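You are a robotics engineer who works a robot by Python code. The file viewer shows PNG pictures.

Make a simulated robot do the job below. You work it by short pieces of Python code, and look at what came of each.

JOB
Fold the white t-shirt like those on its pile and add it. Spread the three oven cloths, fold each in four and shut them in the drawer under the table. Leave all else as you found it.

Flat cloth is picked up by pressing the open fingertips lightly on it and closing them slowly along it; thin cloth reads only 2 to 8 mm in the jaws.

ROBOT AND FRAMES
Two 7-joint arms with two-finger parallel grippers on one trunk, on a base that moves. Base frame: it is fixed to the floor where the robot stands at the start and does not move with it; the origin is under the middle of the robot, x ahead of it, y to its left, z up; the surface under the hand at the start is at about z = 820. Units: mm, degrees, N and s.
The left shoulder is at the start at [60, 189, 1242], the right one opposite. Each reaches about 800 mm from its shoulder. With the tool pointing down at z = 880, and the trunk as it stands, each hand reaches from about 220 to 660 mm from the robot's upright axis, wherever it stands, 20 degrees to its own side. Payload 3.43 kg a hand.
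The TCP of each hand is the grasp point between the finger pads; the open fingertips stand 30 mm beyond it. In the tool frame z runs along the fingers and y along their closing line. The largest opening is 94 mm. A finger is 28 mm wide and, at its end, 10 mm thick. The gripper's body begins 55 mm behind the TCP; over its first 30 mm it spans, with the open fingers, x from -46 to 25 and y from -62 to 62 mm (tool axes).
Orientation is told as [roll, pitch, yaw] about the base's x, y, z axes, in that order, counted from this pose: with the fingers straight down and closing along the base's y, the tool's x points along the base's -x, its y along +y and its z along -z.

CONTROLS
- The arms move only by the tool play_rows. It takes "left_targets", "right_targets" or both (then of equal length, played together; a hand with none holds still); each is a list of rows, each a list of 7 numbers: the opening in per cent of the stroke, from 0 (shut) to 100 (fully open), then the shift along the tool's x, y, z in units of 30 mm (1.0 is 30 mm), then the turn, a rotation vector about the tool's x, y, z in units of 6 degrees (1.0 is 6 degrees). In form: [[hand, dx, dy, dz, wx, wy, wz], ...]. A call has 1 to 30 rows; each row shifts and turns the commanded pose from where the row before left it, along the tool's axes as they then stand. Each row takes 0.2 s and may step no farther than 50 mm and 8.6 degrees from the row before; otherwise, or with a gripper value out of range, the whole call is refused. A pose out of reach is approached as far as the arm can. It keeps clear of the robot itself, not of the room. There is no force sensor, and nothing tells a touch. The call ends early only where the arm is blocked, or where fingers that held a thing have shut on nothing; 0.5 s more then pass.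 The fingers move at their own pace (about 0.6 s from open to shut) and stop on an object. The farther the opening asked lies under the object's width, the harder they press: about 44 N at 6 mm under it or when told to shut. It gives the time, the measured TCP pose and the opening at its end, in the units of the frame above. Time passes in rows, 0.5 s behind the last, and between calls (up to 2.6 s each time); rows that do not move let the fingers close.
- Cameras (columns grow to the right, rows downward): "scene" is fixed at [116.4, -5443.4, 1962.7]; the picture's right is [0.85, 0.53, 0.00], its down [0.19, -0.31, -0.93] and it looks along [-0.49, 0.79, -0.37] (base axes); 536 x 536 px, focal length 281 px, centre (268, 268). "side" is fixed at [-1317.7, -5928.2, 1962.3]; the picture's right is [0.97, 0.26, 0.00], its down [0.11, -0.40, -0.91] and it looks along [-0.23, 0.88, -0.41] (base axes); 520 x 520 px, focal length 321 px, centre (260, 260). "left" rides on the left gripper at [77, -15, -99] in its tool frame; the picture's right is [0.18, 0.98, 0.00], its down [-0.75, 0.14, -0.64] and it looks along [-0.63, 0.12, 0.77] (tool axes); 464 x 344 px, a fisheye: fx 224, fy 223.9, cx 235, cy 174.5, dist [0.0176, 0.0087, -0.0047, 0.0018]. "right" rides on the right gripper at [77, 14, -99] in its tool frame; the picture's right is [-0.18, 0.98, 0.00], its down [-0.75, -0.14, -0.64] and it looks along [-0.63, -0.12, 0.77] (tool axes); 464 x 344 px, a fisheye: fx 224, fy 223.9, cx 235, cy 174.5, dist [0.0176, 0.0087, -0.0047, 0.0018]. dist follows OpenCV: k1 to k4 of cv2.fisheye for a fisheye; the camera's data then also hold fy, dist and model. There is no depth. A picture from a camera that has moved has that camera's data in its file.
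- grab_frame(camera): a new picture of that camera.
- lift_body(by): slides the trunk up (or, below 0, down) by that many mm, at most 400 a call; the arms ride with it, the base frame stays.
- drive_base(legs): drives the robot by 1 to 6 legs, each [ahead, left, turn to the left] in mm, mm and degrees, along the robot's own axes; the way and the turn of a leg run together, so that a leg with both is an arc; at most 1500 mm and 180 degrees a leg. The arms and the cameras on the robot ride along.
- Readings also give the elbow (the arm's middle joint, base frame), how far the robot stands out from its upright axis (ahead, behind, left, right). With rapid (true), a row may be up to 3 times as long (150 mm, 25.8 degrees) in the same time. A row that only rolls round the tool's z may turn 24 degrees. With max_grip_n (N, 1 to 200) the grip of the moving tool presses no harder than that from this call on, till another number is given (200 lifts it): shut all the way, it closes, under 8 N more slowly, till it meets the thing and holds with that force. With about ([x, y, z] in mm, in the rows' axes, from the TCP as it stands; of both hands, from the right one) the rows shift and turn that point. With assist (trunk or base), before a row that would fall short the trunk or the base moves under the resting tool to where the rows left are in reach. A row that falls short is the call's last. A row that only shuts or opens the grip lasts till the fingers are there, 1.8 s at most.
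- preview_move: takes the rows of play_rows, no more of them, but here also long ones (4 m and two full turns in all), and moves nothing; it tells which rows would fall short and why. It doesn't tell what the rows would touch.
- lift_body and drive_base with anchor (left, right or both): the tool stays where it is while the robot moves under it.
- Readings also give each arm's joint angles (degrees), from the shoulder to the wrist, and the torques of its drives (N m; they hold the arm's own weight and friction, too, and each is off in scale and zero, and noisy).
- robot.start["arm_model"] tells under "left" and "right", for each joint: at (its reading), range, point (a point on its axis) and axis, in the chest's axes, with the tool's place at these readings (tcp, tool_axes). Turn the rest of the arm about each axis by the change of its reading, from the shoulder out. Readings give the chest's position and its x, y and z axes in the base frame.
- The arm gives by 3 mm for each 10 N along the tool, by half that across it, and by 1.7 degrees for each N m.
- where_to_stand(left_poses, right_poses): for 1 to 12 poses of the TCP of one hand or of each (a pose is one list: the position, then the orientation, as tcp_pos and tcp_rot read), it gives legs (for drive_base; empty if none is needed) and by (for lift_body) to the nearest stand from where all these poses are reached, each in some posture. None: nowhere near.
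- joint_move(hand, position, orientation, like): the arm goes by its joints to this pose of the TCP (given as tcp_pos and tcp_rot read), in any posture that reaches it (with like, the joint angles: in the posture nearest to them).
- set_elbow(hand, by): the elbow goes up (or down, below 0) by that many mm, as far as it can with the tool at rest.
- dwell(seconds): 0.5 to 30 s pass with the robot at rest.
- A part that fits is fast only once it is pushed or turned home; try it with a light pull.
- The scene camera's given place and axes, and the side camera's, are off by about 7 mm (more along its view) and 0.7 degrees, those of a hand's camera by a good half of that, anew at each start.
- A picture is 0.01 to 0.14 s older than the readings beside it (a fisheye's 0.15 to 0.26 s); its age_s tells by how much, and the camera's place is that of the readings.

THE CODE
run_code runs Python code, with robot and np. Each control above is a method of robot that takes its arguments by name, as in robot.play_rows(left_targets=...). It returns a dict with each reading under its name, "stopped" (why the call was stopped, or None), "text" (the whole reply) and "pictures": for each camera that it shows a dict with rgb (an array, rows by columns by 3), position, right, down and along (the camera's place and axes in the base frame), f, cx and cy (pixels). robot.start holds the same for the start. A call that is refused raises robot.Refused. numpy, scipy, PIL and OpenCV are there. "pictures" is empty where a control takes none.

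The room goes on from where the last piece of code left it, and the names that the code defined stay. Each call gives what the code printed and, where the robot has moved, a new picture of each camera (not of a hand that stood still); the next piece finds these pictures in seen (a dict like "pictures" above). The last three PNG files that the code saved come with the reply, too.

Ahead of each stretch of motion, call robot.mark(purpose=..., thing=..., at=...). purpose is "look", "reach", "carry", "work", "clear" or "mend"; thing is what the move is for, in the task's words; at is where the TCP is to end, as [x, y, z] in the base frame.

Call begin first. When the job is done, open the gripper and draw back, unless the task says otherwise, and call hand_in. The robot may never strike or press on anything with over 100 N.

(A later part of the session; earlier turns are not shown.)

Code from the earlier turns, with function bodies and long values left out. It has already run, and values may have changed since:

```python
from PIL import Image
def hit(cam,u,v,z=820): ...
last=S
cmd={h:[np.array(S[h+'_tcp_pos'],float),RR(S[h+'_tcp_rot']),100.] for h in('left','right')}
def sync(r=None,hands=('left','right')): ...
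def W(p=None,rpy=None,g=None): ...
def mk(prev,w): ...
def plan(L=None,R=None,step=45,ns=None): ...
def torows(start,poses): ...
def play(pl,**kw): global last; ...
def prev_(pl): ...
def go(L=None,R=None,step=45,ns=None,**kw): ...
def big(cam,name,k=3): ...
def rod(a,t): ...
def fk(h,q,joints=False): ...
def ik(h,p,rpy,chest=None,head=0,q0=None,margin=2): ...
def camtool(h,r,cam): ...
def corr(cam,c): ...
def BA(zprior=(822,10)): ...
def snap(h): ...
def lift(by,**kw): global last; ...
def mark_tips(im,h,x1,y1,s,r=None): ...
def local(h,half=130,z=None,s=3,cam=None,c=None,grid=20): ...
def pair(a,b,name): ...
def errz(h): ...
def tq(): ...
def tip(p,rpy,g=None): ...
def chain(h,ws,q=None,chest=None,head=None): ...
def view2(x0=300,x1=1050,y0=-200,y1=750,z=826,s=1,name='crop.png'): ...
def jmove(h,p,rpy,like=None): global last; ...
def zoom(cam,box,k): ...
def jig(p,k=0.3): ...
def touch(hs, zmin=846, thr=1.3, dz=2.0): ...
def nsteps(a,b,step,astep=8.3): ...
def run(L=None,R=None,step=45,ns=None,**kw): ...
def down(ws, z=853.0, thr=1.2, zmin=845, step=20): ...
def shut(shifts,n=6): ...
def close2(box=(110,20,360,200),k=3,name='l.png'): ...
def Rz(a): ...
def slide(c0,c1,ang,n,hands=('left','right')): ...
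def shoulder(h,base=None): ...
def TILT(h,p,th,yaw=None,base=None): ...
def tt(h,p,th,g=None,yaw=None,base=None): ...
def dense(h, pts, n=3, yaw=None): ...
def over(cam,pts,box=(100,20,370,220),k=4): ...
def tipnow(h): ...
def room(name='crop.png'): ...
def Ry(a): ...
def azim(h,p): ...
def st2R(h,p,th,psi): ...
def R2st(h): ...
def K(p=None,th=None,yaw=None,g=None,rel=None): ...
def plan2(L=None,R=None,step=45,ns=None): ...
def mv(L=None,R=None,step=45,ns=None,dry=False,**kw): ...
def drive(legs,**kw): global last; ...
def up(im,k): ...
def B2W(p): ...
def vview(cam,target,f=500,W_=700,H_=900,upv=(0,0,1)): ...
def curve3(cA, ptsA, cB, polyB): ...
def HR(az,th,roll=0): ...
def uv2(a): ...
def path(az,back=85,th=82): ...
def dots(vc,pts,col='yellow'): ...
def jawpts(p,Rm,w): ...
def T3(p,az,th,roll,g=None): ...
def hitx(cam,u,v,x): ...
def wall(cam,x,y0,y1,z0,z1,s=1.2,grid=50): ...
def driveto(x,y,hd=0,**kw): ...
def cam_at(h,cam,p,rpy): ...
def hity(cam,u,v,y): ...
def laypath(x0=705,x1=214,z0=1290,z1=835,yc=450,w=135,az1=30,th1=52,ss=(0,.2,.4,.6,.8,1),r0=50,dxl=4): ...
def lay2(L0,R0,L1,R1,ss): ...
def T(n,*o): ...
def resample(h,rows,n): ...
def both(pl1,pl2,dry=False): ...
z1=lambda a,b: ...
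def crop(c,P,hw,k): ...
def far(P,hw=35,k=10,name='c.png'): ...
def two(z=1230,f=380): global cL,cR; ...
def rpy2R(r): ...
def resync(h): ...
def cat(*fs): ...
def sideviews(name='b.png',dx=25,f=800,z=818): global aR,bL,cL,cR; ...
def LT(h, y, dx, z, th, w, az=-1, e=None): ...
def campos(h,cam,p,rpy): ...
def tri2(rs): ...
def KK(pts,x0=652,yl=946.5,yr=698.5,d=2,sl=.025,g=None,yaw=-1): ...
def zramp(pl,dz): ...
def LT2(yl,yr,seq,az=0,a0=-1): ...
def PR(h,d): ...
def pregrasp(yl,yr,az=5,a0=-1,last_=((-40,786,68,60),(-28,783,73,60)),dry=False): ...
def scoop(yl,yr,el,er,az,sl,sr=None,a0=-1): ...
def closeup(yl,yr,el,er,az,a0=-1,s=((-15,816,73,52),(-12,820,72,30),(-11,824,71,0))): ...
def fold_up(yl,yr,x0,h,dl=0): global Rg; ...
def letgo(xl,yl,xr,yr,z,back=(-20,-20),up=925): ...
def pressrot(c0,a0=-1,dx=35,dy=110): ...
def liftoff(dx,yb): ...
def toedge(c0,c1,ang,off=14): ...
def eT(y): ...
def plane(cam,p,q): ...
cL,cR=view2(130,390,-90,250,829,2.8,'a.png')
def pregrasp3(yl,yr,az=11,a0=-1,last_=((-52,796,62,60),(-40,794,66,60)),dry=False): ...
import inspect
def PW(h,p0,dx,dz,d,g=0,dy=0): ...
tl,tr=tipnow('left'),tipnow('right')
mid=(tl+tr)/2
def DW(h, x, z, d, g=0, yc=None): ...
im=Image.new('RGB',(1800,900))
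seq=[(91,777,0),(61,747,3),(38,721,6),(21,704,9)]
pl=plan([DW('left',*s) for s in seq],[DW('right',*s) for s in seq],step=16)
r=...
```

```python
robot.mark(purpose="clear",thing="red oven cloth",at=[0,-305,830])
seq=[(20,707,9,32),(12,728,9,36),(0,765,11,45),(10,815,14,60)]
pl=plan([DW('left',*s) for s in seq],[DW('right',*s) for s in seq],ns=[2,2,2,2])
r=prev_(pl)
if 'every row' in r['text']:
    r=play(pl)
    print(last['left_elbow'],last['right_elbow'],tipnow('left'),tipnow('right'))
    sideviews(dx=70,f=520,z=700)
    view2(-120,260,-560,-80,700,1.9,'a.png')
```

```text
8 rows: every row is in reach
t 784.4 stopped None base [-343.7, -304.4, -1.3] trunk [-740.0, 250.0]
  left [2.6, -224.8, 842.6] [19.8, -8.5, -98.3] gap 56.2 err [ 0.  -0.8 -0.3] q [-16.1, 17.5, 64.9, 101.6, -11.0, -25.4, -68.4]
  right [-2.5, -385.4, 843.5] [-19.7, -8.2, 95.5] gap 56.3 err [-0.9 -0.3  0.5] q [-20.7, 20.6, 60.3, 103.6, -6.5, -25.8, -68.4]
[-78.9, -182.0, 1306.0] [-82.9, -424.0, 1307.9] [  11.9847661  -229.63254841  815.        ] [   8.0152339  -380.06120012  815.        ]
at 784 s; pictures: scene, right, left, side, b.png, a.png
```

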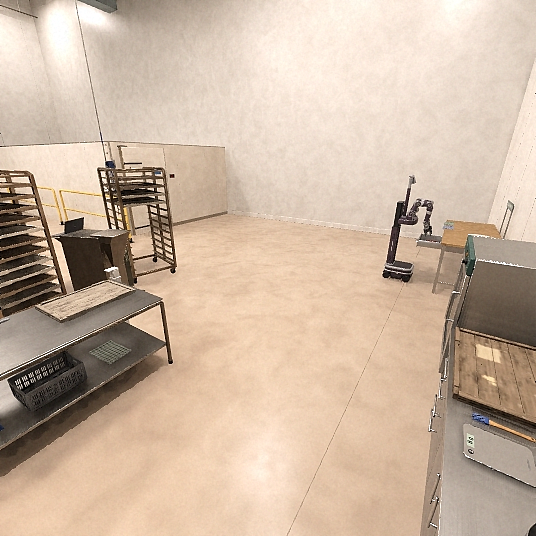

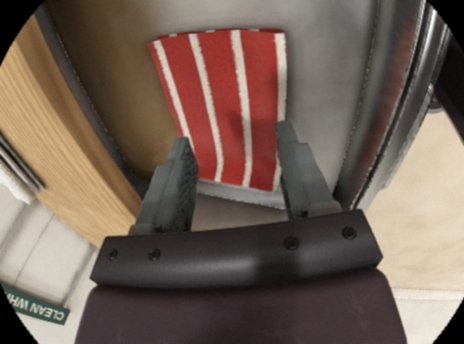

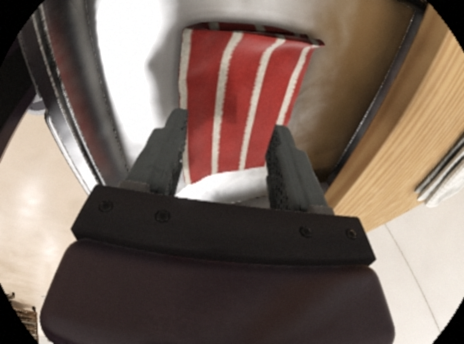

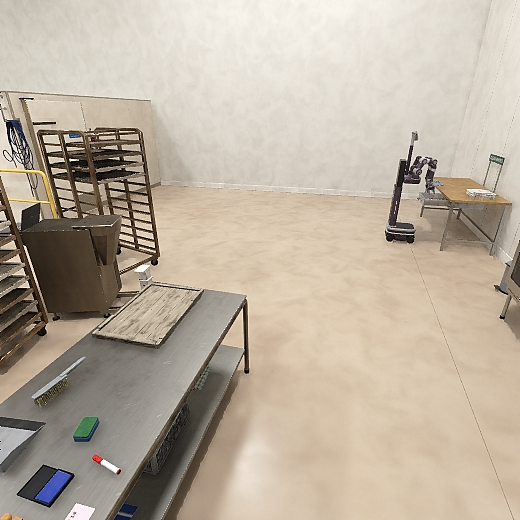

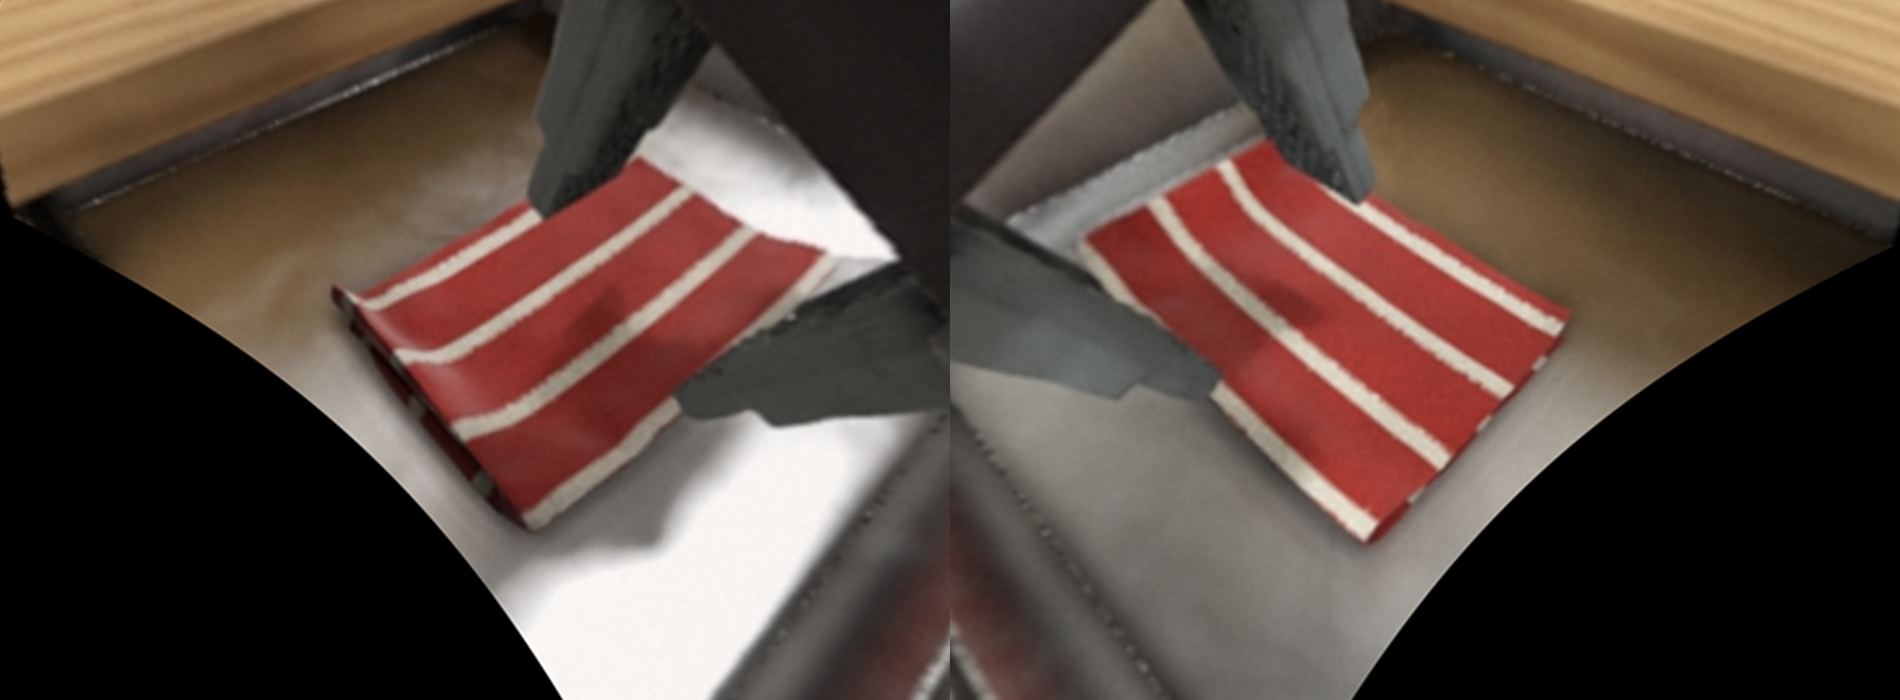

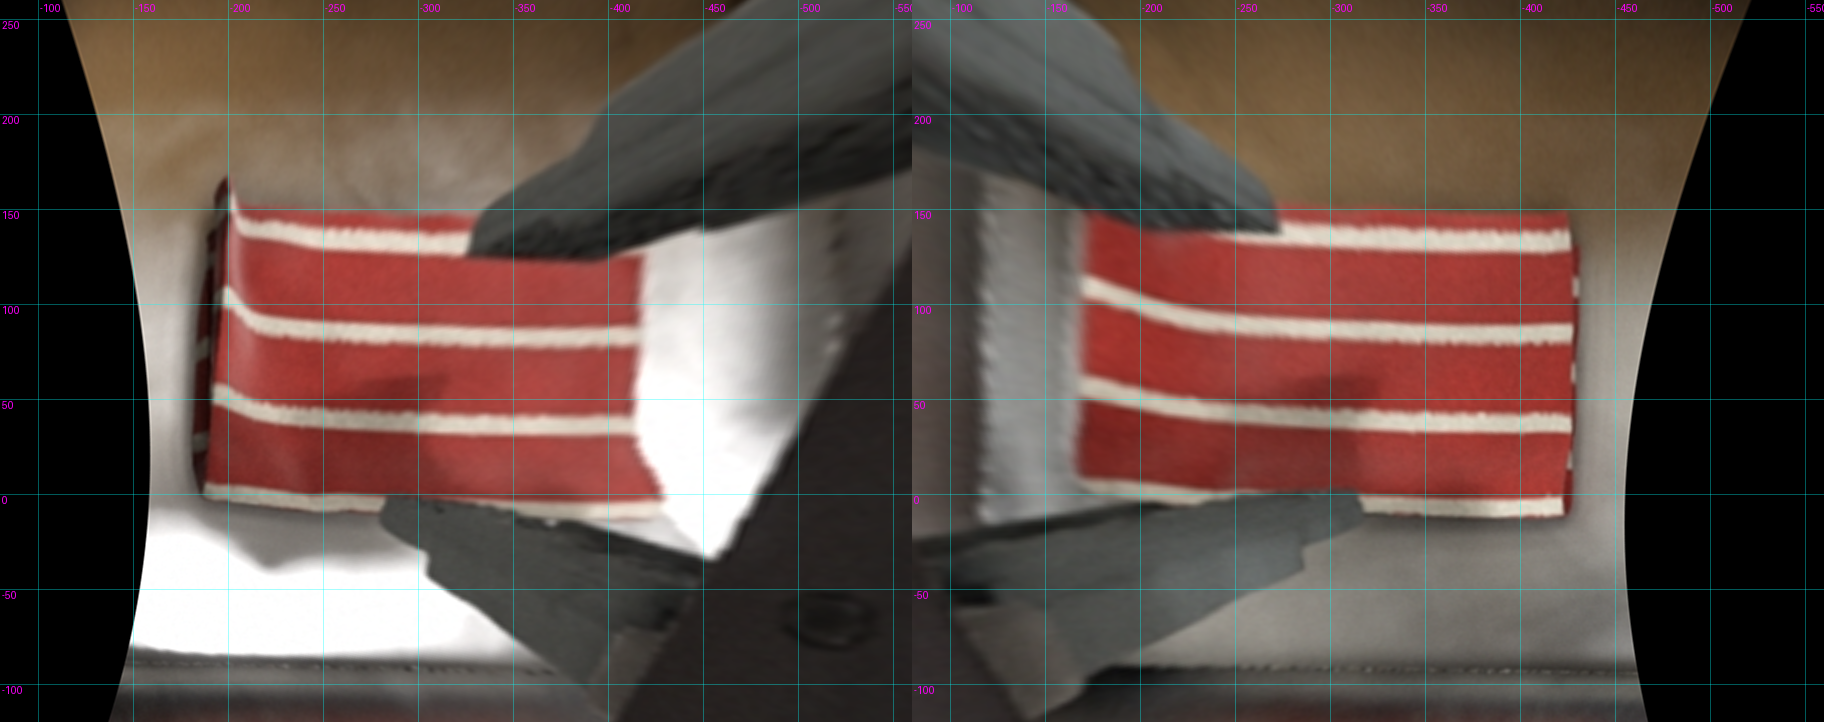

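```python
robot.mark(purpose="reach",thing="blue oven cloth",at=[180,470,835])
g=64
pl=plan([T3((40,-234,862),-14,34,-90,g),T3((72,-238,880),-13.5,48,-90,g)],[T3((36,-384,862),11.5,34,90,g),T3((69,-388,880),11,48,90,g)],step=30)
r=prev_(pl)
if 'every row' in r['text']:
    r=play(pl);print(last['left_elbow'],last['right_elbow'])
    if not r['stopped']:
        r=driveto(-264,474,-1)
        print(tipnow('left'),tipnow('right'))
        sideviews(dx=70,f=650,z=820)
        view2(130,400,300,640,825,2.6,'a.png')
```

```text
16 rows: every row is in reach
t 788.1 stopped None base [-343.7, -304.4, -1.3] trunk [-740.0, 250.0]
  left [54.4, -218.9, 892.9] [-42.6, -54.0, -1.5] gap 59.2 err [-0.2 -1.6 -0.1] q [12.5, 40.3, 50.8, 105.4, -55.7, -73.1, 11.1]
  right [57.0, -408.2, 900.1] [-26.3, 41.4, -159.2] gap 59.3 err [-0.2 -1.5 -0.2] q [7.3, 16.7, 66.2, 92.0, -70.7, -45.9, -146.9]
[-22.8, -68.9, 1252.1] [-84.0, -528.0, 1305.1]
t 792.5 stopped None base [-260.8, 486.4, -1.4] trunk [-740.0, 250.0]
  left [138.4, 573.4, 892.9] [-42.6, -53.9, -1.3] gap 59.2 err [0. 0. 0.] q [12.5, 40.2, 50.8, 105.5, -55.7, -73.1, 11.2]
  right [141.6, 384.0, 900.7] [-26.4, 41.3, -159.1] gap 59.3 err [0. 0. 0.] q [7.2, 16.6, 66.2, 92.1, -70.6, -45.9, -146.8]
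[165.03148568 559.59127794 893.18838503] [142.98167727 391.64791026 871.72414045]
at 793 s; pictures: scene, right, left, side, b.png, a.png
```

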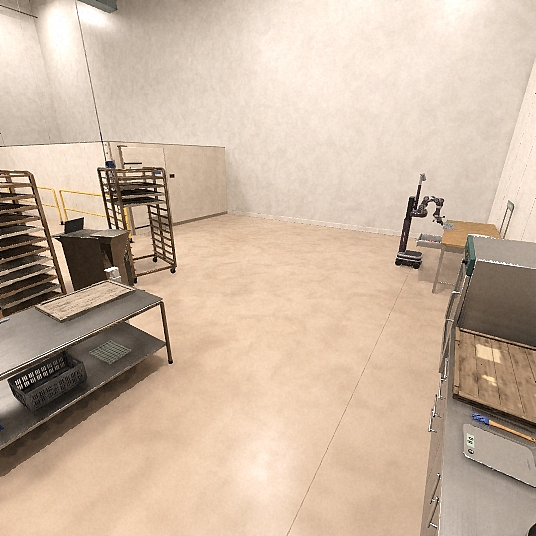

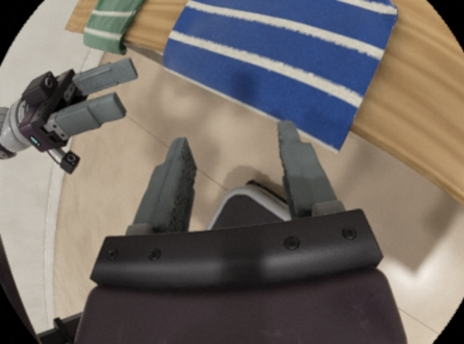

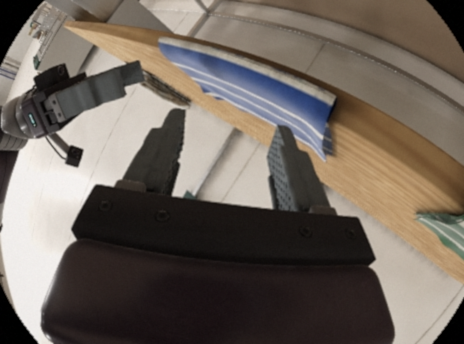

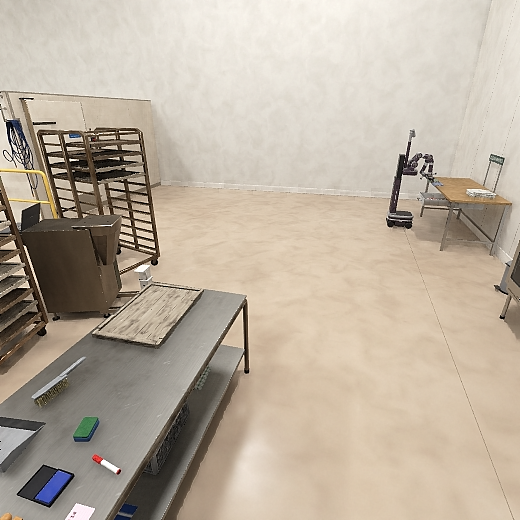

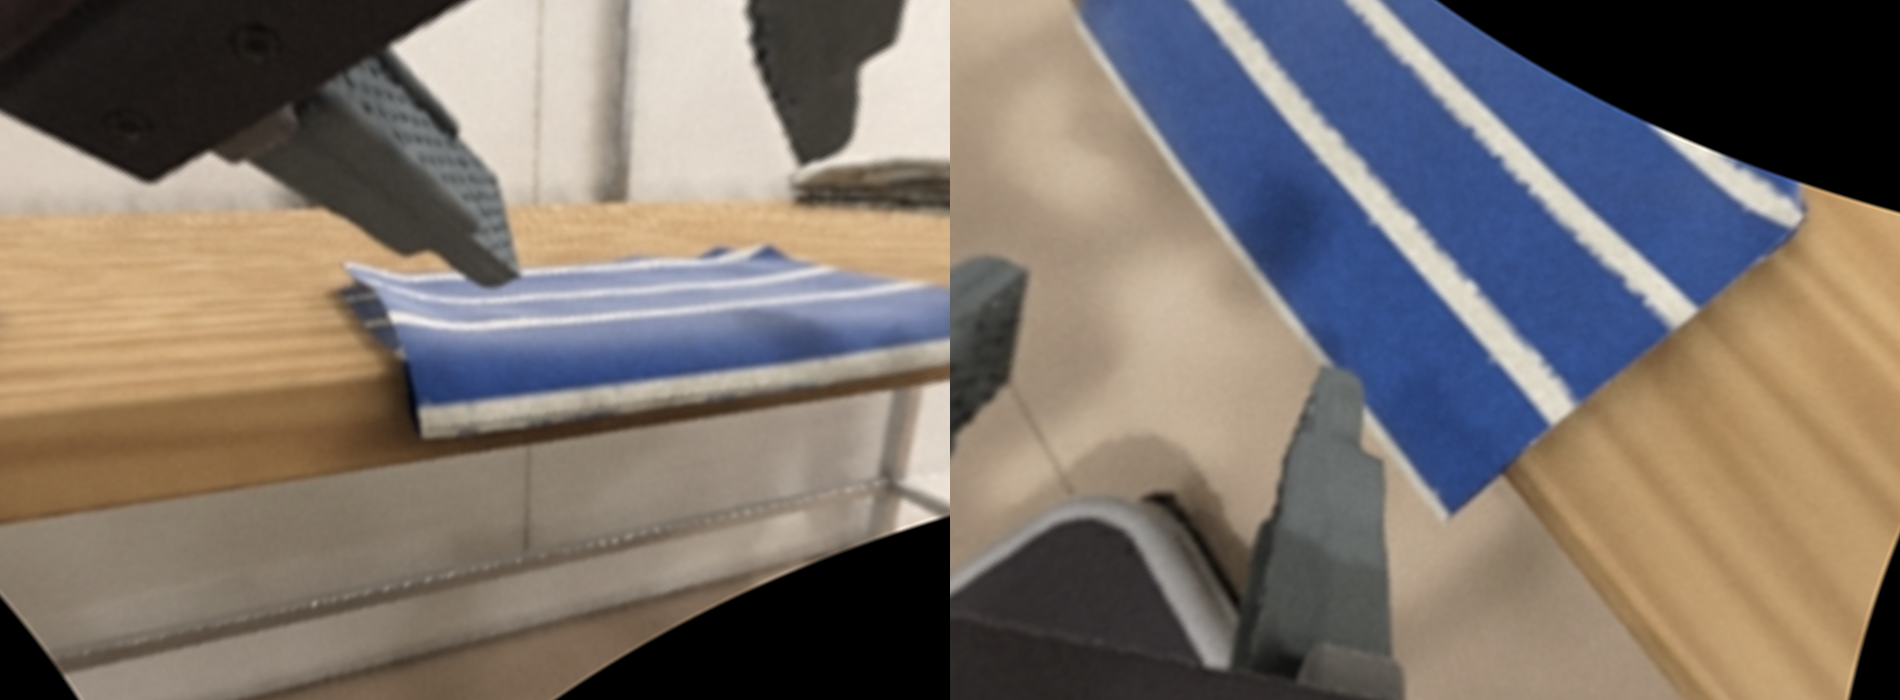

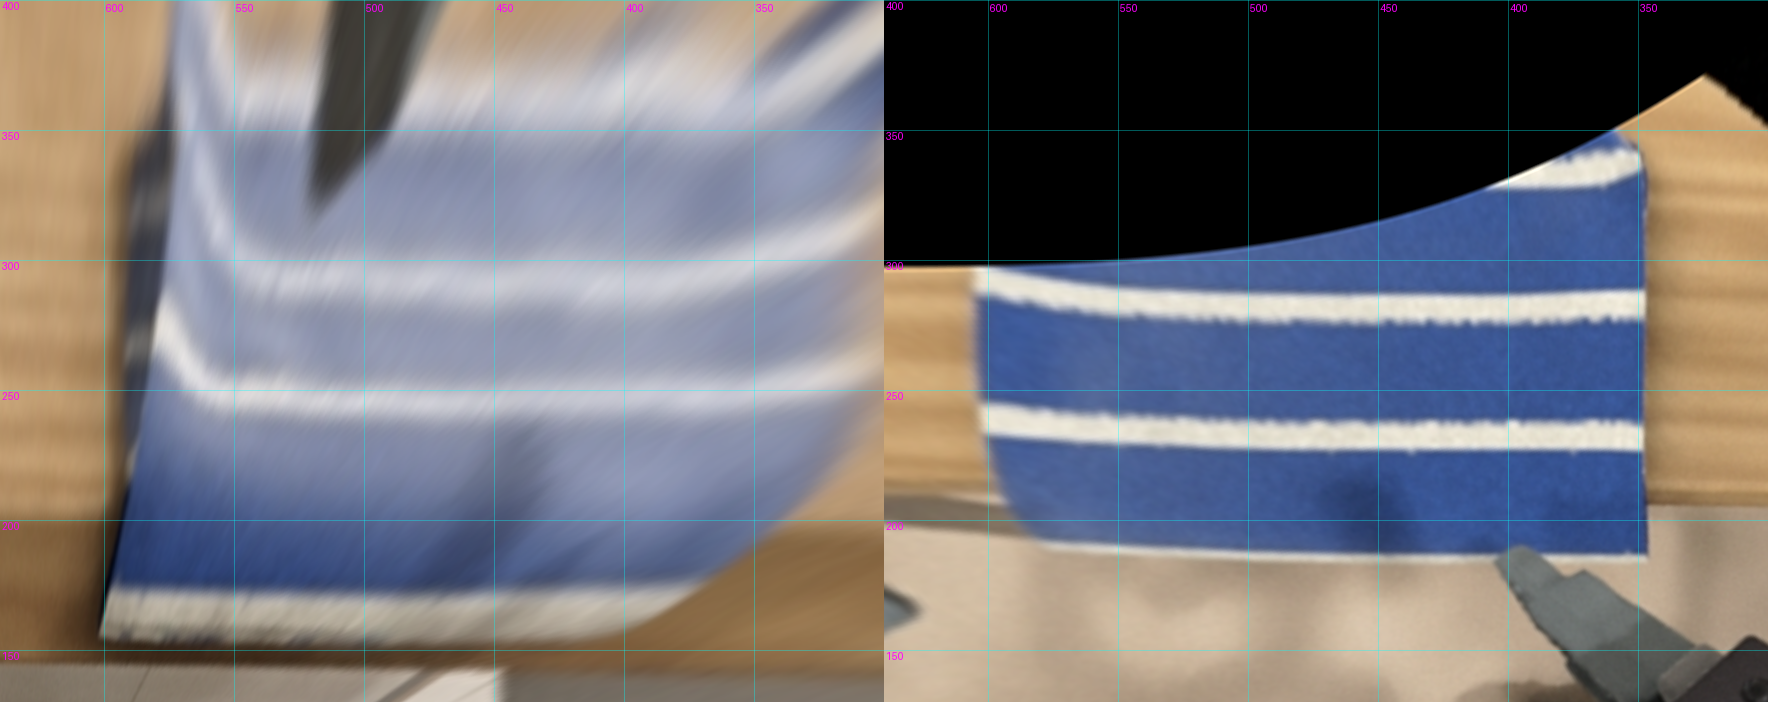

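```python
import types
names=set()
for k,v in list(globals().items()):
    if isinstance(v,types.FunctionType):
        def walk(co):
            s=set(co.co_names)
            for c_ in co.co_consts:
                if isinstance(c_,types.CodeType): s|=walk(c_)
            return s
        for n_ in walk(v.__code__):
            if n_ in globals() and not isinstance(globals()[n_],(types.FunctionType,types.ModuleType,type)): names.add((n_,k))
d_={}
for n_,k in names: d_.setdefault(n_,[]).append(k)
print(d_)
```

```text
{'cR': ['sideviews', 'two'], 'CORR': ['snap', 'BA'], 'R0': ['TILT', 'HR', 'rpy2R', 'rpy_of', 'st2R', 'RR', 'R2st'], 'robot': ['lift', 'jmove', 'prev_', 'play', 'drive', 'room', 'snap', 'f', 'far'], 'last': ['ik', 'f', 'pregrasp3', 'campos', 'jmove', 'chain', 'driveto', 'lift', 'sync', 'tq', 'mark_tips', 'local', 'errz', 'B2W', 'resync', 'play', 'liftoff', 'drive', 'R2st', 'pregrasp', 'cam_at', 'shoulder'], 'cmd': ['slide', 'touch', 'down', 'plan2', 'shut', 'resample', 'cat', 'sync', 'tipnow', 'prev_', 'fold_up', 'plan', 'play', 'liftoff', 'show', 'R2st', 'errz', 'resync'], 'x': ['BA', 'ik'], 'G': ['path'], 'ZT': ['local'], 'tr': ['DW'], 'FT': ['BA'], 'TP': ['BA'], 'A1': ['BA'], 'tl': ['DW'], 'AM': ['ik', 'fk'], 'OBS': ['BA'], 'cL': ['two', 'sideviews'], 'RAW': ['BA'], 'bL': ['sideviews'], 'Rg': ['fold_up', 'PR'], 'aR': ['sideviews'], 'mid': ['DW']}
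at 793 s; pictures: none, as the robot has not moved
```

```python
R0=np.diag([-1.,1.,-1.])
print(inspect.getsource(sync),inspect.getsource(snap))
for h_ in ('left','right'):
    resync(h_);print(h_,tipnow(h_),cmd[h_][1].round(2),cmd[h_][2])
# check against the camera data
for h_,cam_,off in (('left',cL,[77,-15,-99]),('right',cR,[77,14,-99])):
    print(cam_['position'],cmd[h_][0]+cmd[h_][1]@np.array(off))
vL=vview(cL,(200,470,815),f=900,W_=950,H_=700);vR=vview(cR,(200,470,815),f=600,W_=950,H_=700)
im=Image.new('RGB',(1900,700));im.paste(Image.fromarray(vL['rgb']),(0,0));im.paste(Image.fromarray(vR['rgb']),(950,0));im.save('b.png')
```

```text
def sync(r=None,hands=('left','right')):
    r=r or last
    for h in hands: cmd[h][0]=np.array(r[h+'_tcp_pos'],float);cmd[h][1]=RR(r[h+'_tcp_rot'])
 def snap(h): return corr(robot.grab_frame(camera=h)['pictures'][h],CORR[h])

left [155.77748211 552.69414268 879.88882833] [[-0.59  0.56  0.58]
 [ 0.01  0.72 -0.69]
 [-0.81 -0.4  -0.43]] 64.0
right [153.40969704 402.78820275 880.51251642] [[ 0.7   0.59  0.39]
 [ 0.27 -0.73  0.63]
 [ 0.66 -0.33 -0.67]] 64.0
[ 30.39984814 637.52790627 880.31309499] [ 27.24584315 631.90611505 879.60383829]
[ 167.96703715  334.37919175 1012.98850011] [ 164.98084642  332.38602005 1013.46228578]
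at 793 s; pictures: b.png
```

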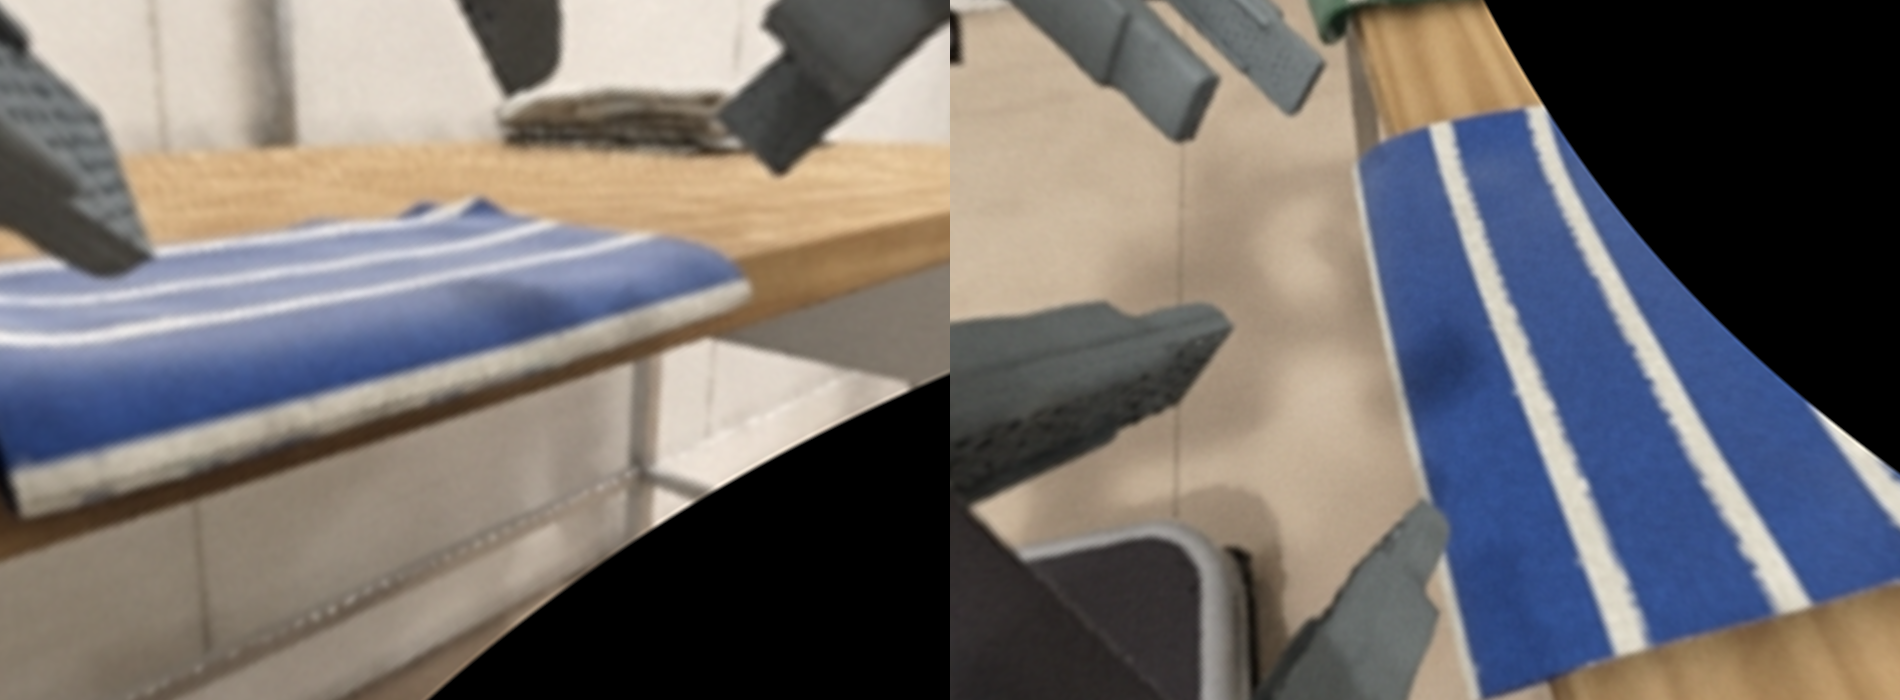

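```python
T('right corner',(vL,752,292),(aR,1447-950,518))
T('left corner',(bL,420,415),(vR,1356-950,172))
print('left bottom',hitx(bL,422,438,190),hity(bL,422,438,592),'mid bottom',hitx(vL,400,428,190),'right bottom',hitx(vL,745,303,188))
print('table edge',hit(aR,1525-950,455,821),hit(vR,1385-950,120,821))
yl,yr=546,394
def pg(yl,yr,az=11,a0=-1,last_=((-58,790,62,60),(-44,784,68,60))):
    el,er=eT(yl),eT(yr)
    return plan([T3((el-64,yl+2,868),a0-az-1,50,-90,64)]+[LT('left',yl,*q,az=a0-az) for q in last_],[T3((er-64,yr-2,868),a0+az+1,50,90,64)]+[LT('right',yr,*q,az=a0+az) for q in last_],step=[40,26,16])
pl=pg(yl,yr);r=prev_(pl)
for h_ in pl:
    print(h_,[ (q[0]+q[1]@np.array([85,0,-99])).round(0).tolist() for q in pl[h_][::3]])
```

```text
right corner [186. 347. 816.] [0.8 0.8]
left corner [192. 591. 814.] [2. 2.]
left bottom [190.         592.27717923 809.79291483] [190.97761628 592.         809.36094985] mid bottom [190.         505.54215694 804.10354005] right bottom [188.         344.87032637 810.83668092]
table edge [215.50524428 346.70691472 821.        ] [212.81409926 617.50046792 821.        ]
17 rows: every row is in reach
left [[35.0, 649.0, 869.0], [49.0, 664.0, 882.0], [61.0, 670.0, 902.0], [71.0, 667.0, 926.0], [75.0, 653.0, 951.0], [79.0, 650.0, 877.0]]
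right [[161.0, 336.0, 1019.0], [148.0, 311.0, 1003.0], [127.0, 293.0, 985.0], [99.0, 286.0, 967.0], [69.0, 290.0, 951.0], [72.0, 293.0, 877.0]]
at 793 s; pictures: scene, side
```

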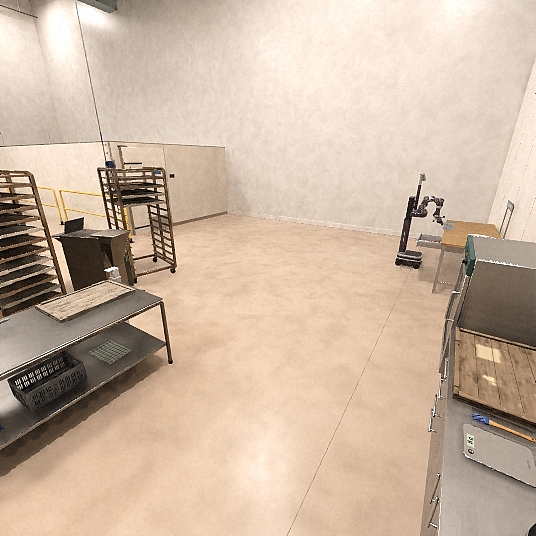

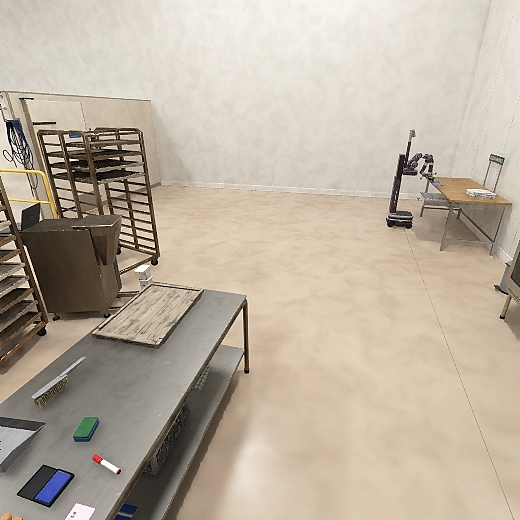

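```python
robot.mark(purpose="mend",thing="blue oven cloth",at=[150,470,830])
pl=pg(yl,yr,last_=((-56,796,62,60),(-42,788,68,60)))
r=prev_(pl)
if 'every row' in r['text']:
    r=play(pl);print(last['left_elbow'],last['right_elbow'])
    sideviews(dx=10,f=1100,z=812)
```

```text
17 rows: every row is in reach
t 796.4 stopped None base [-260.8, 486.3, -1.4] trunk [-740.0, 250.0]
  left [158.9, 549.3, 827.4] [68.2, 0.2, -102.0] gap 59.2 err [ 0.5 -0.1  0.3] q [-25.6, 47.5, 70.2, 81.4, 13.9, -86.8, -85.3]
  right [155.1, 391.3, 827.0] [-68.0, -0.3, 99.8] gap 59.3 err [-0.4  0.2 -0.1] q [-21.8, 40.1, 82.5, 72.2, 9.9, -82.8, -86.9]
[19.9, 564.1, 1171.0] [0.0, 371.1, 1175.0]
at 796 s; pictures: scene, right, left, side, b.png
```

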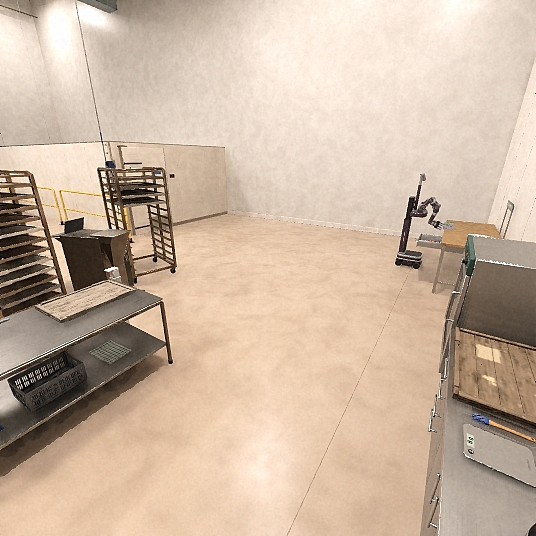

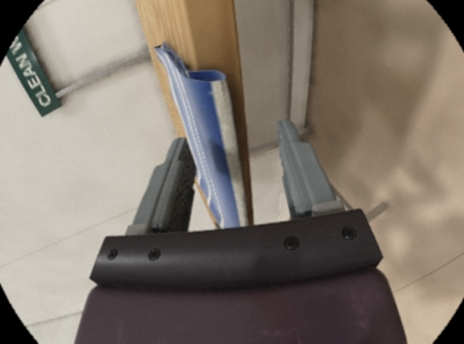

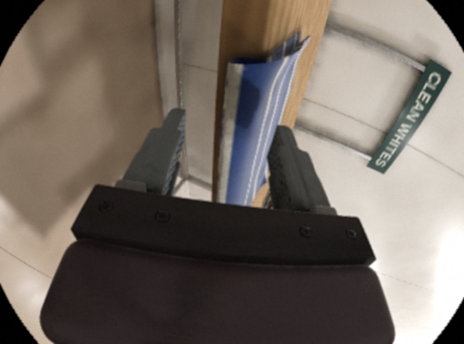

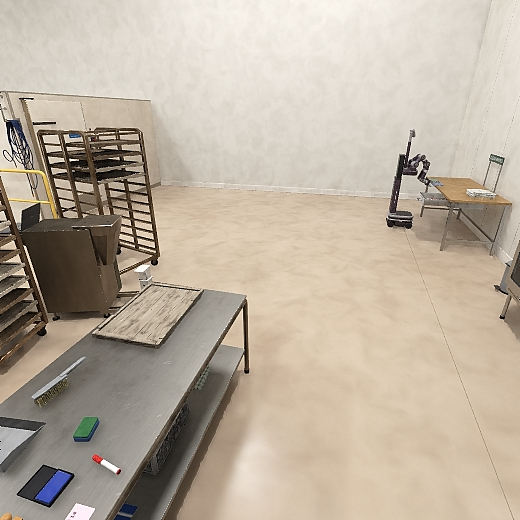

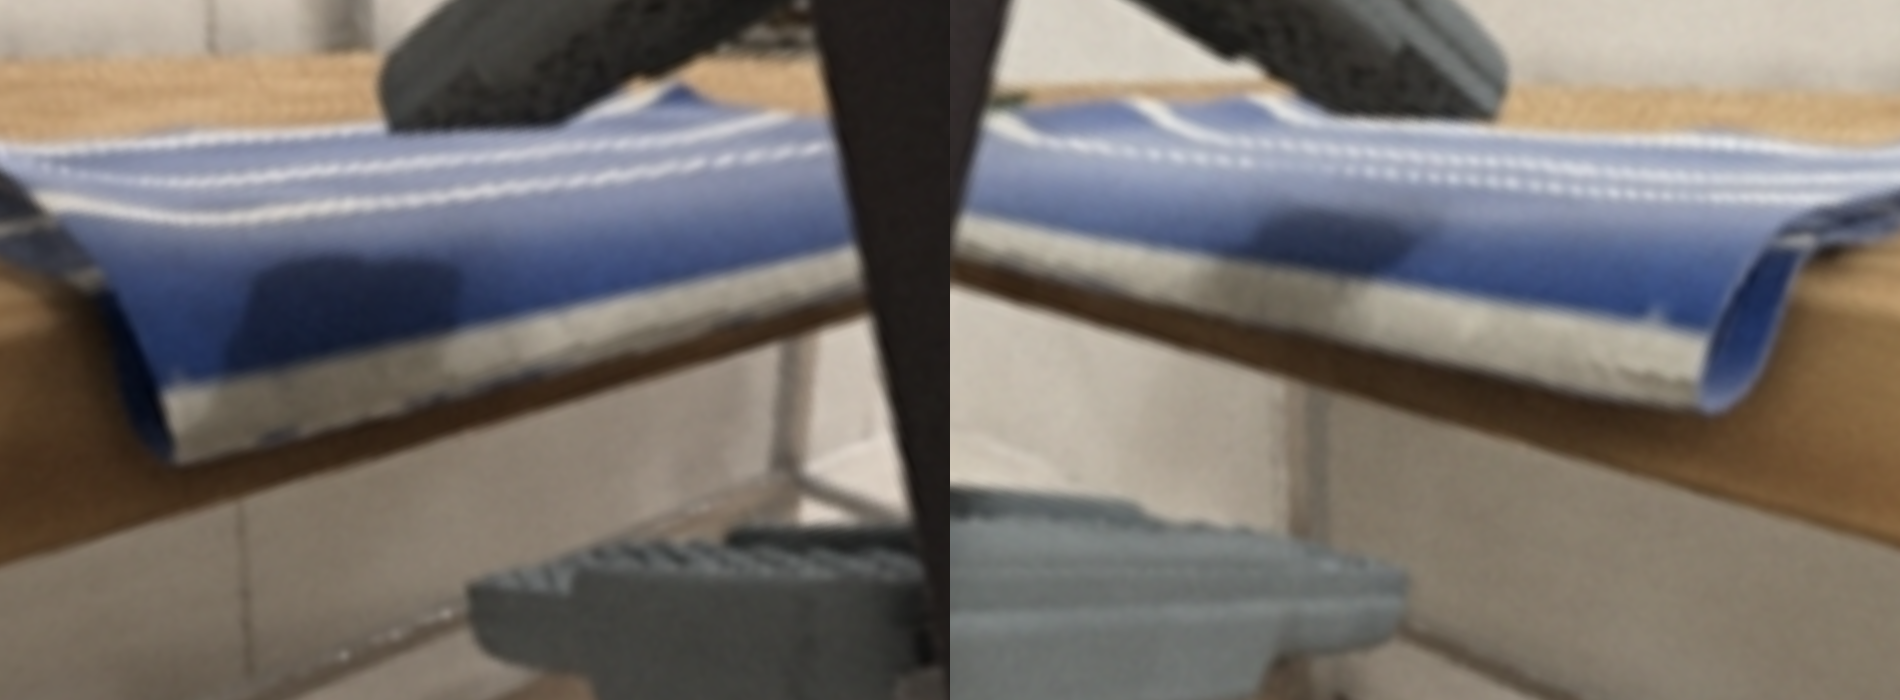

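```python
print(hity(bL,172,463,592),hity(aR,1715-950,412,347))
print([hit(bL,u,v,790).round(0) for u,v in ((0,563),(430,432),(850,317))],[hit(aR,u-950,v,790).round(0) for u,v in ((1895,546),(1400,410),(960,288))])
print(eT(yl),eT(yr))
```

```text
[193.64571624 592.         807.41086209] [183.8909794  347.         814.05410359]
[array([217., 606., 790.]), array([220., 533., 790.]), array([219., 403., 790.])] [array([218., 336., 790.]), array([224., 428., 790.]), array([237., 616., 790.])]
216.601 213.789
at 796 s; pictures: none, as the robot has not moved
```

```python
robot.mark(purpose="reach",thing="blue oven cloth",at=[182,470,840])
scoop(yl,yr,216,213,11,[(-18,790),(-5,792),(-5,802),(-7,812)])
```

```text
5 rows: every row is in reach
t 797.8 stopped None base [-260.8, 486.3, -1.4] trunk [-740.0, 250.0]
  left [190.0, 550.1, 849.6] [73.0, -0.1, -102.0] gap 59.2 err [ 0.5 -0.   0.1] q [-21.8, 46.0, 68.6, 80.1, 10.7, -87.6, -87.1]
  right [186.0, 390.7, 848.7] [-73.0, 0.0, 99.8] gap 59.3 err [-0.4  0.2 -0.8] q [-19.0, 39.2, 80.8, 70.5, 7.6, -83.6, -88.6]
at 798 s; pictures: scene, right, left, side, b.png
```

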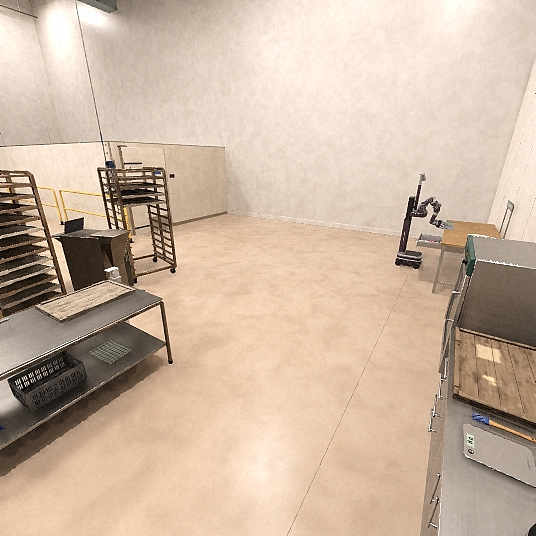

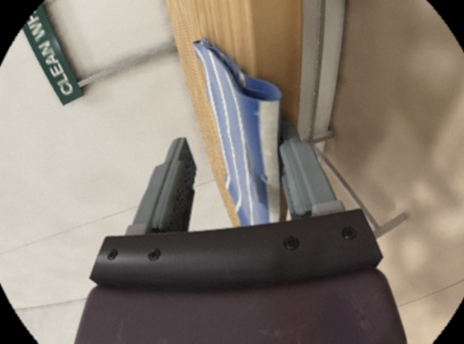

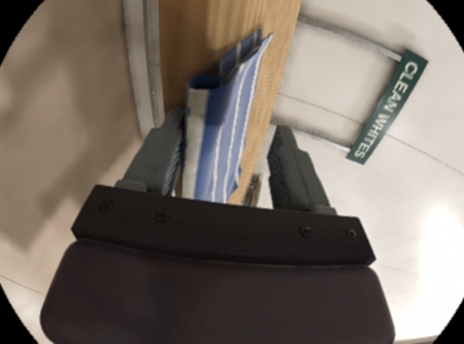

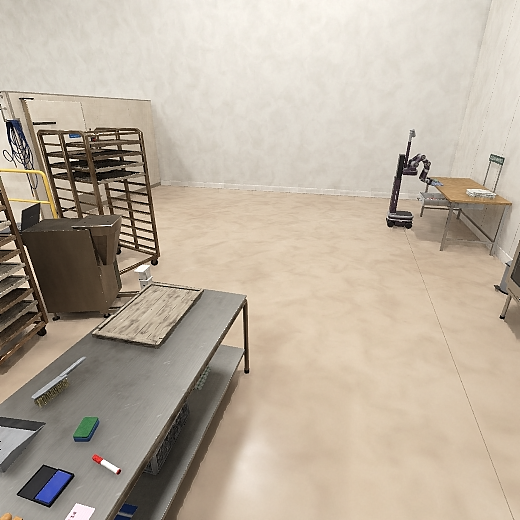

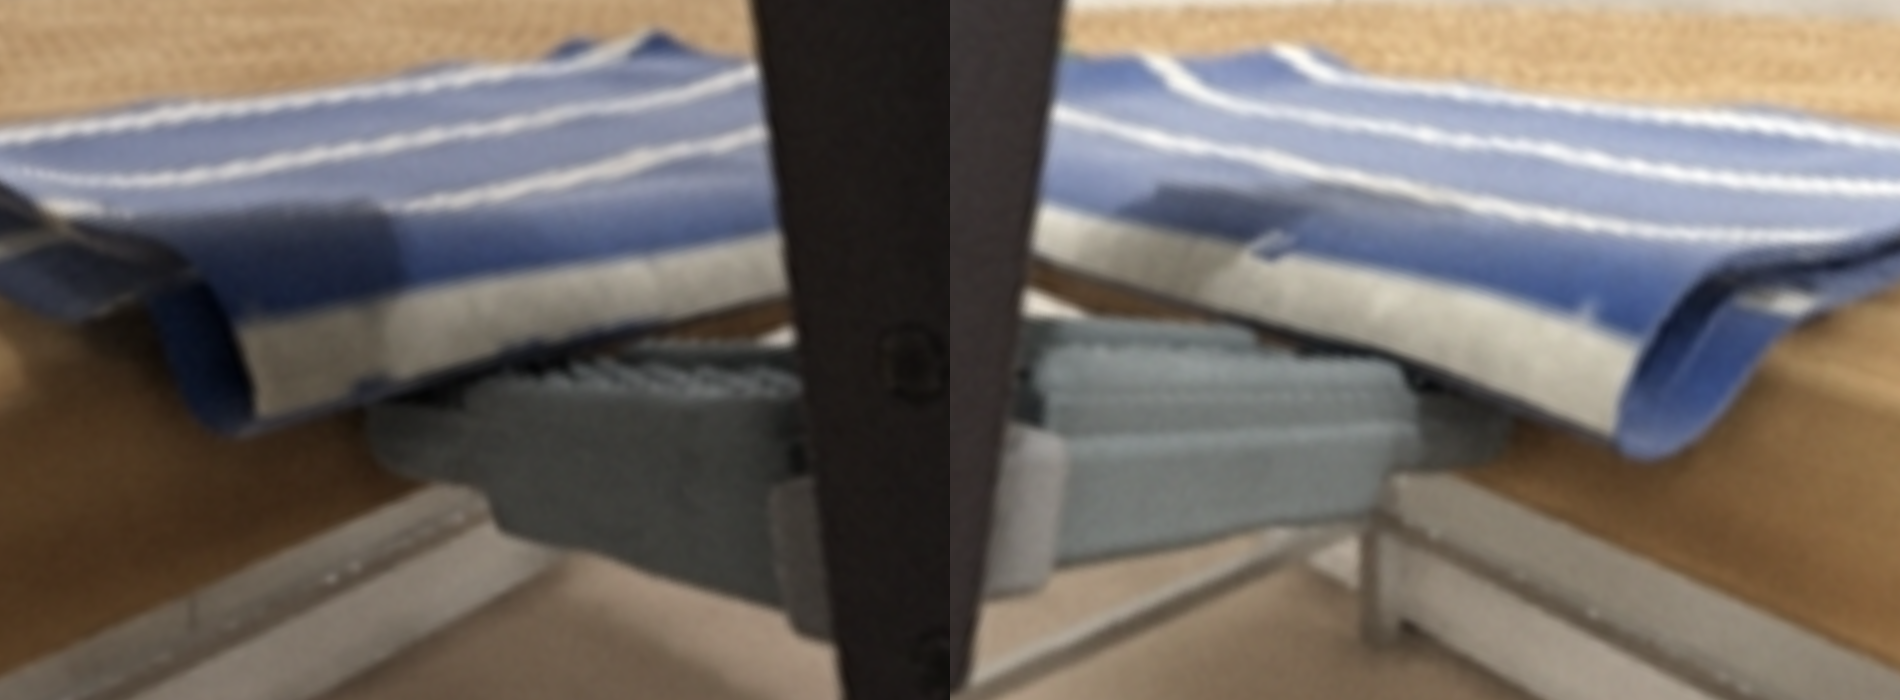

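```python
closeup(yl,yr,216,213,11,s=((-9,818,73,52),(-8,824,72,30),(-7,829,71,0)))
Rg={k:cmd[k][1].copy() for k in cmd}
print(last['left_finger_gap'],last['right_finger_gap'])
```

```text
6 rows: every row is in reach
t 799.5 stopped None base [-260.8, 486.3, -1.4] trunk [-740.0, 250.0]
  left [181.5, 552.0, 839.0] [71.2, 0.0, -102.0] gap 6.5 err [0.2 0.1 0.2] q [-22.1, 47.1, 69.0, 80.0, 10.8, -87.1, -86.9]
  right [178.5, 389.0, 838.5] [-71.0, -0.1, 99.8] gap 6.7 err [ 0.4 -0.1 -0.3] q [-19.0, 40.1, 81.0, 70.6, 7.5, -82.7, -88.3]
[209. 546. 829.] [206. 394. 829.]
6.5 6.7
at 800 s; pictures: scene, right, left, side, b.png
```

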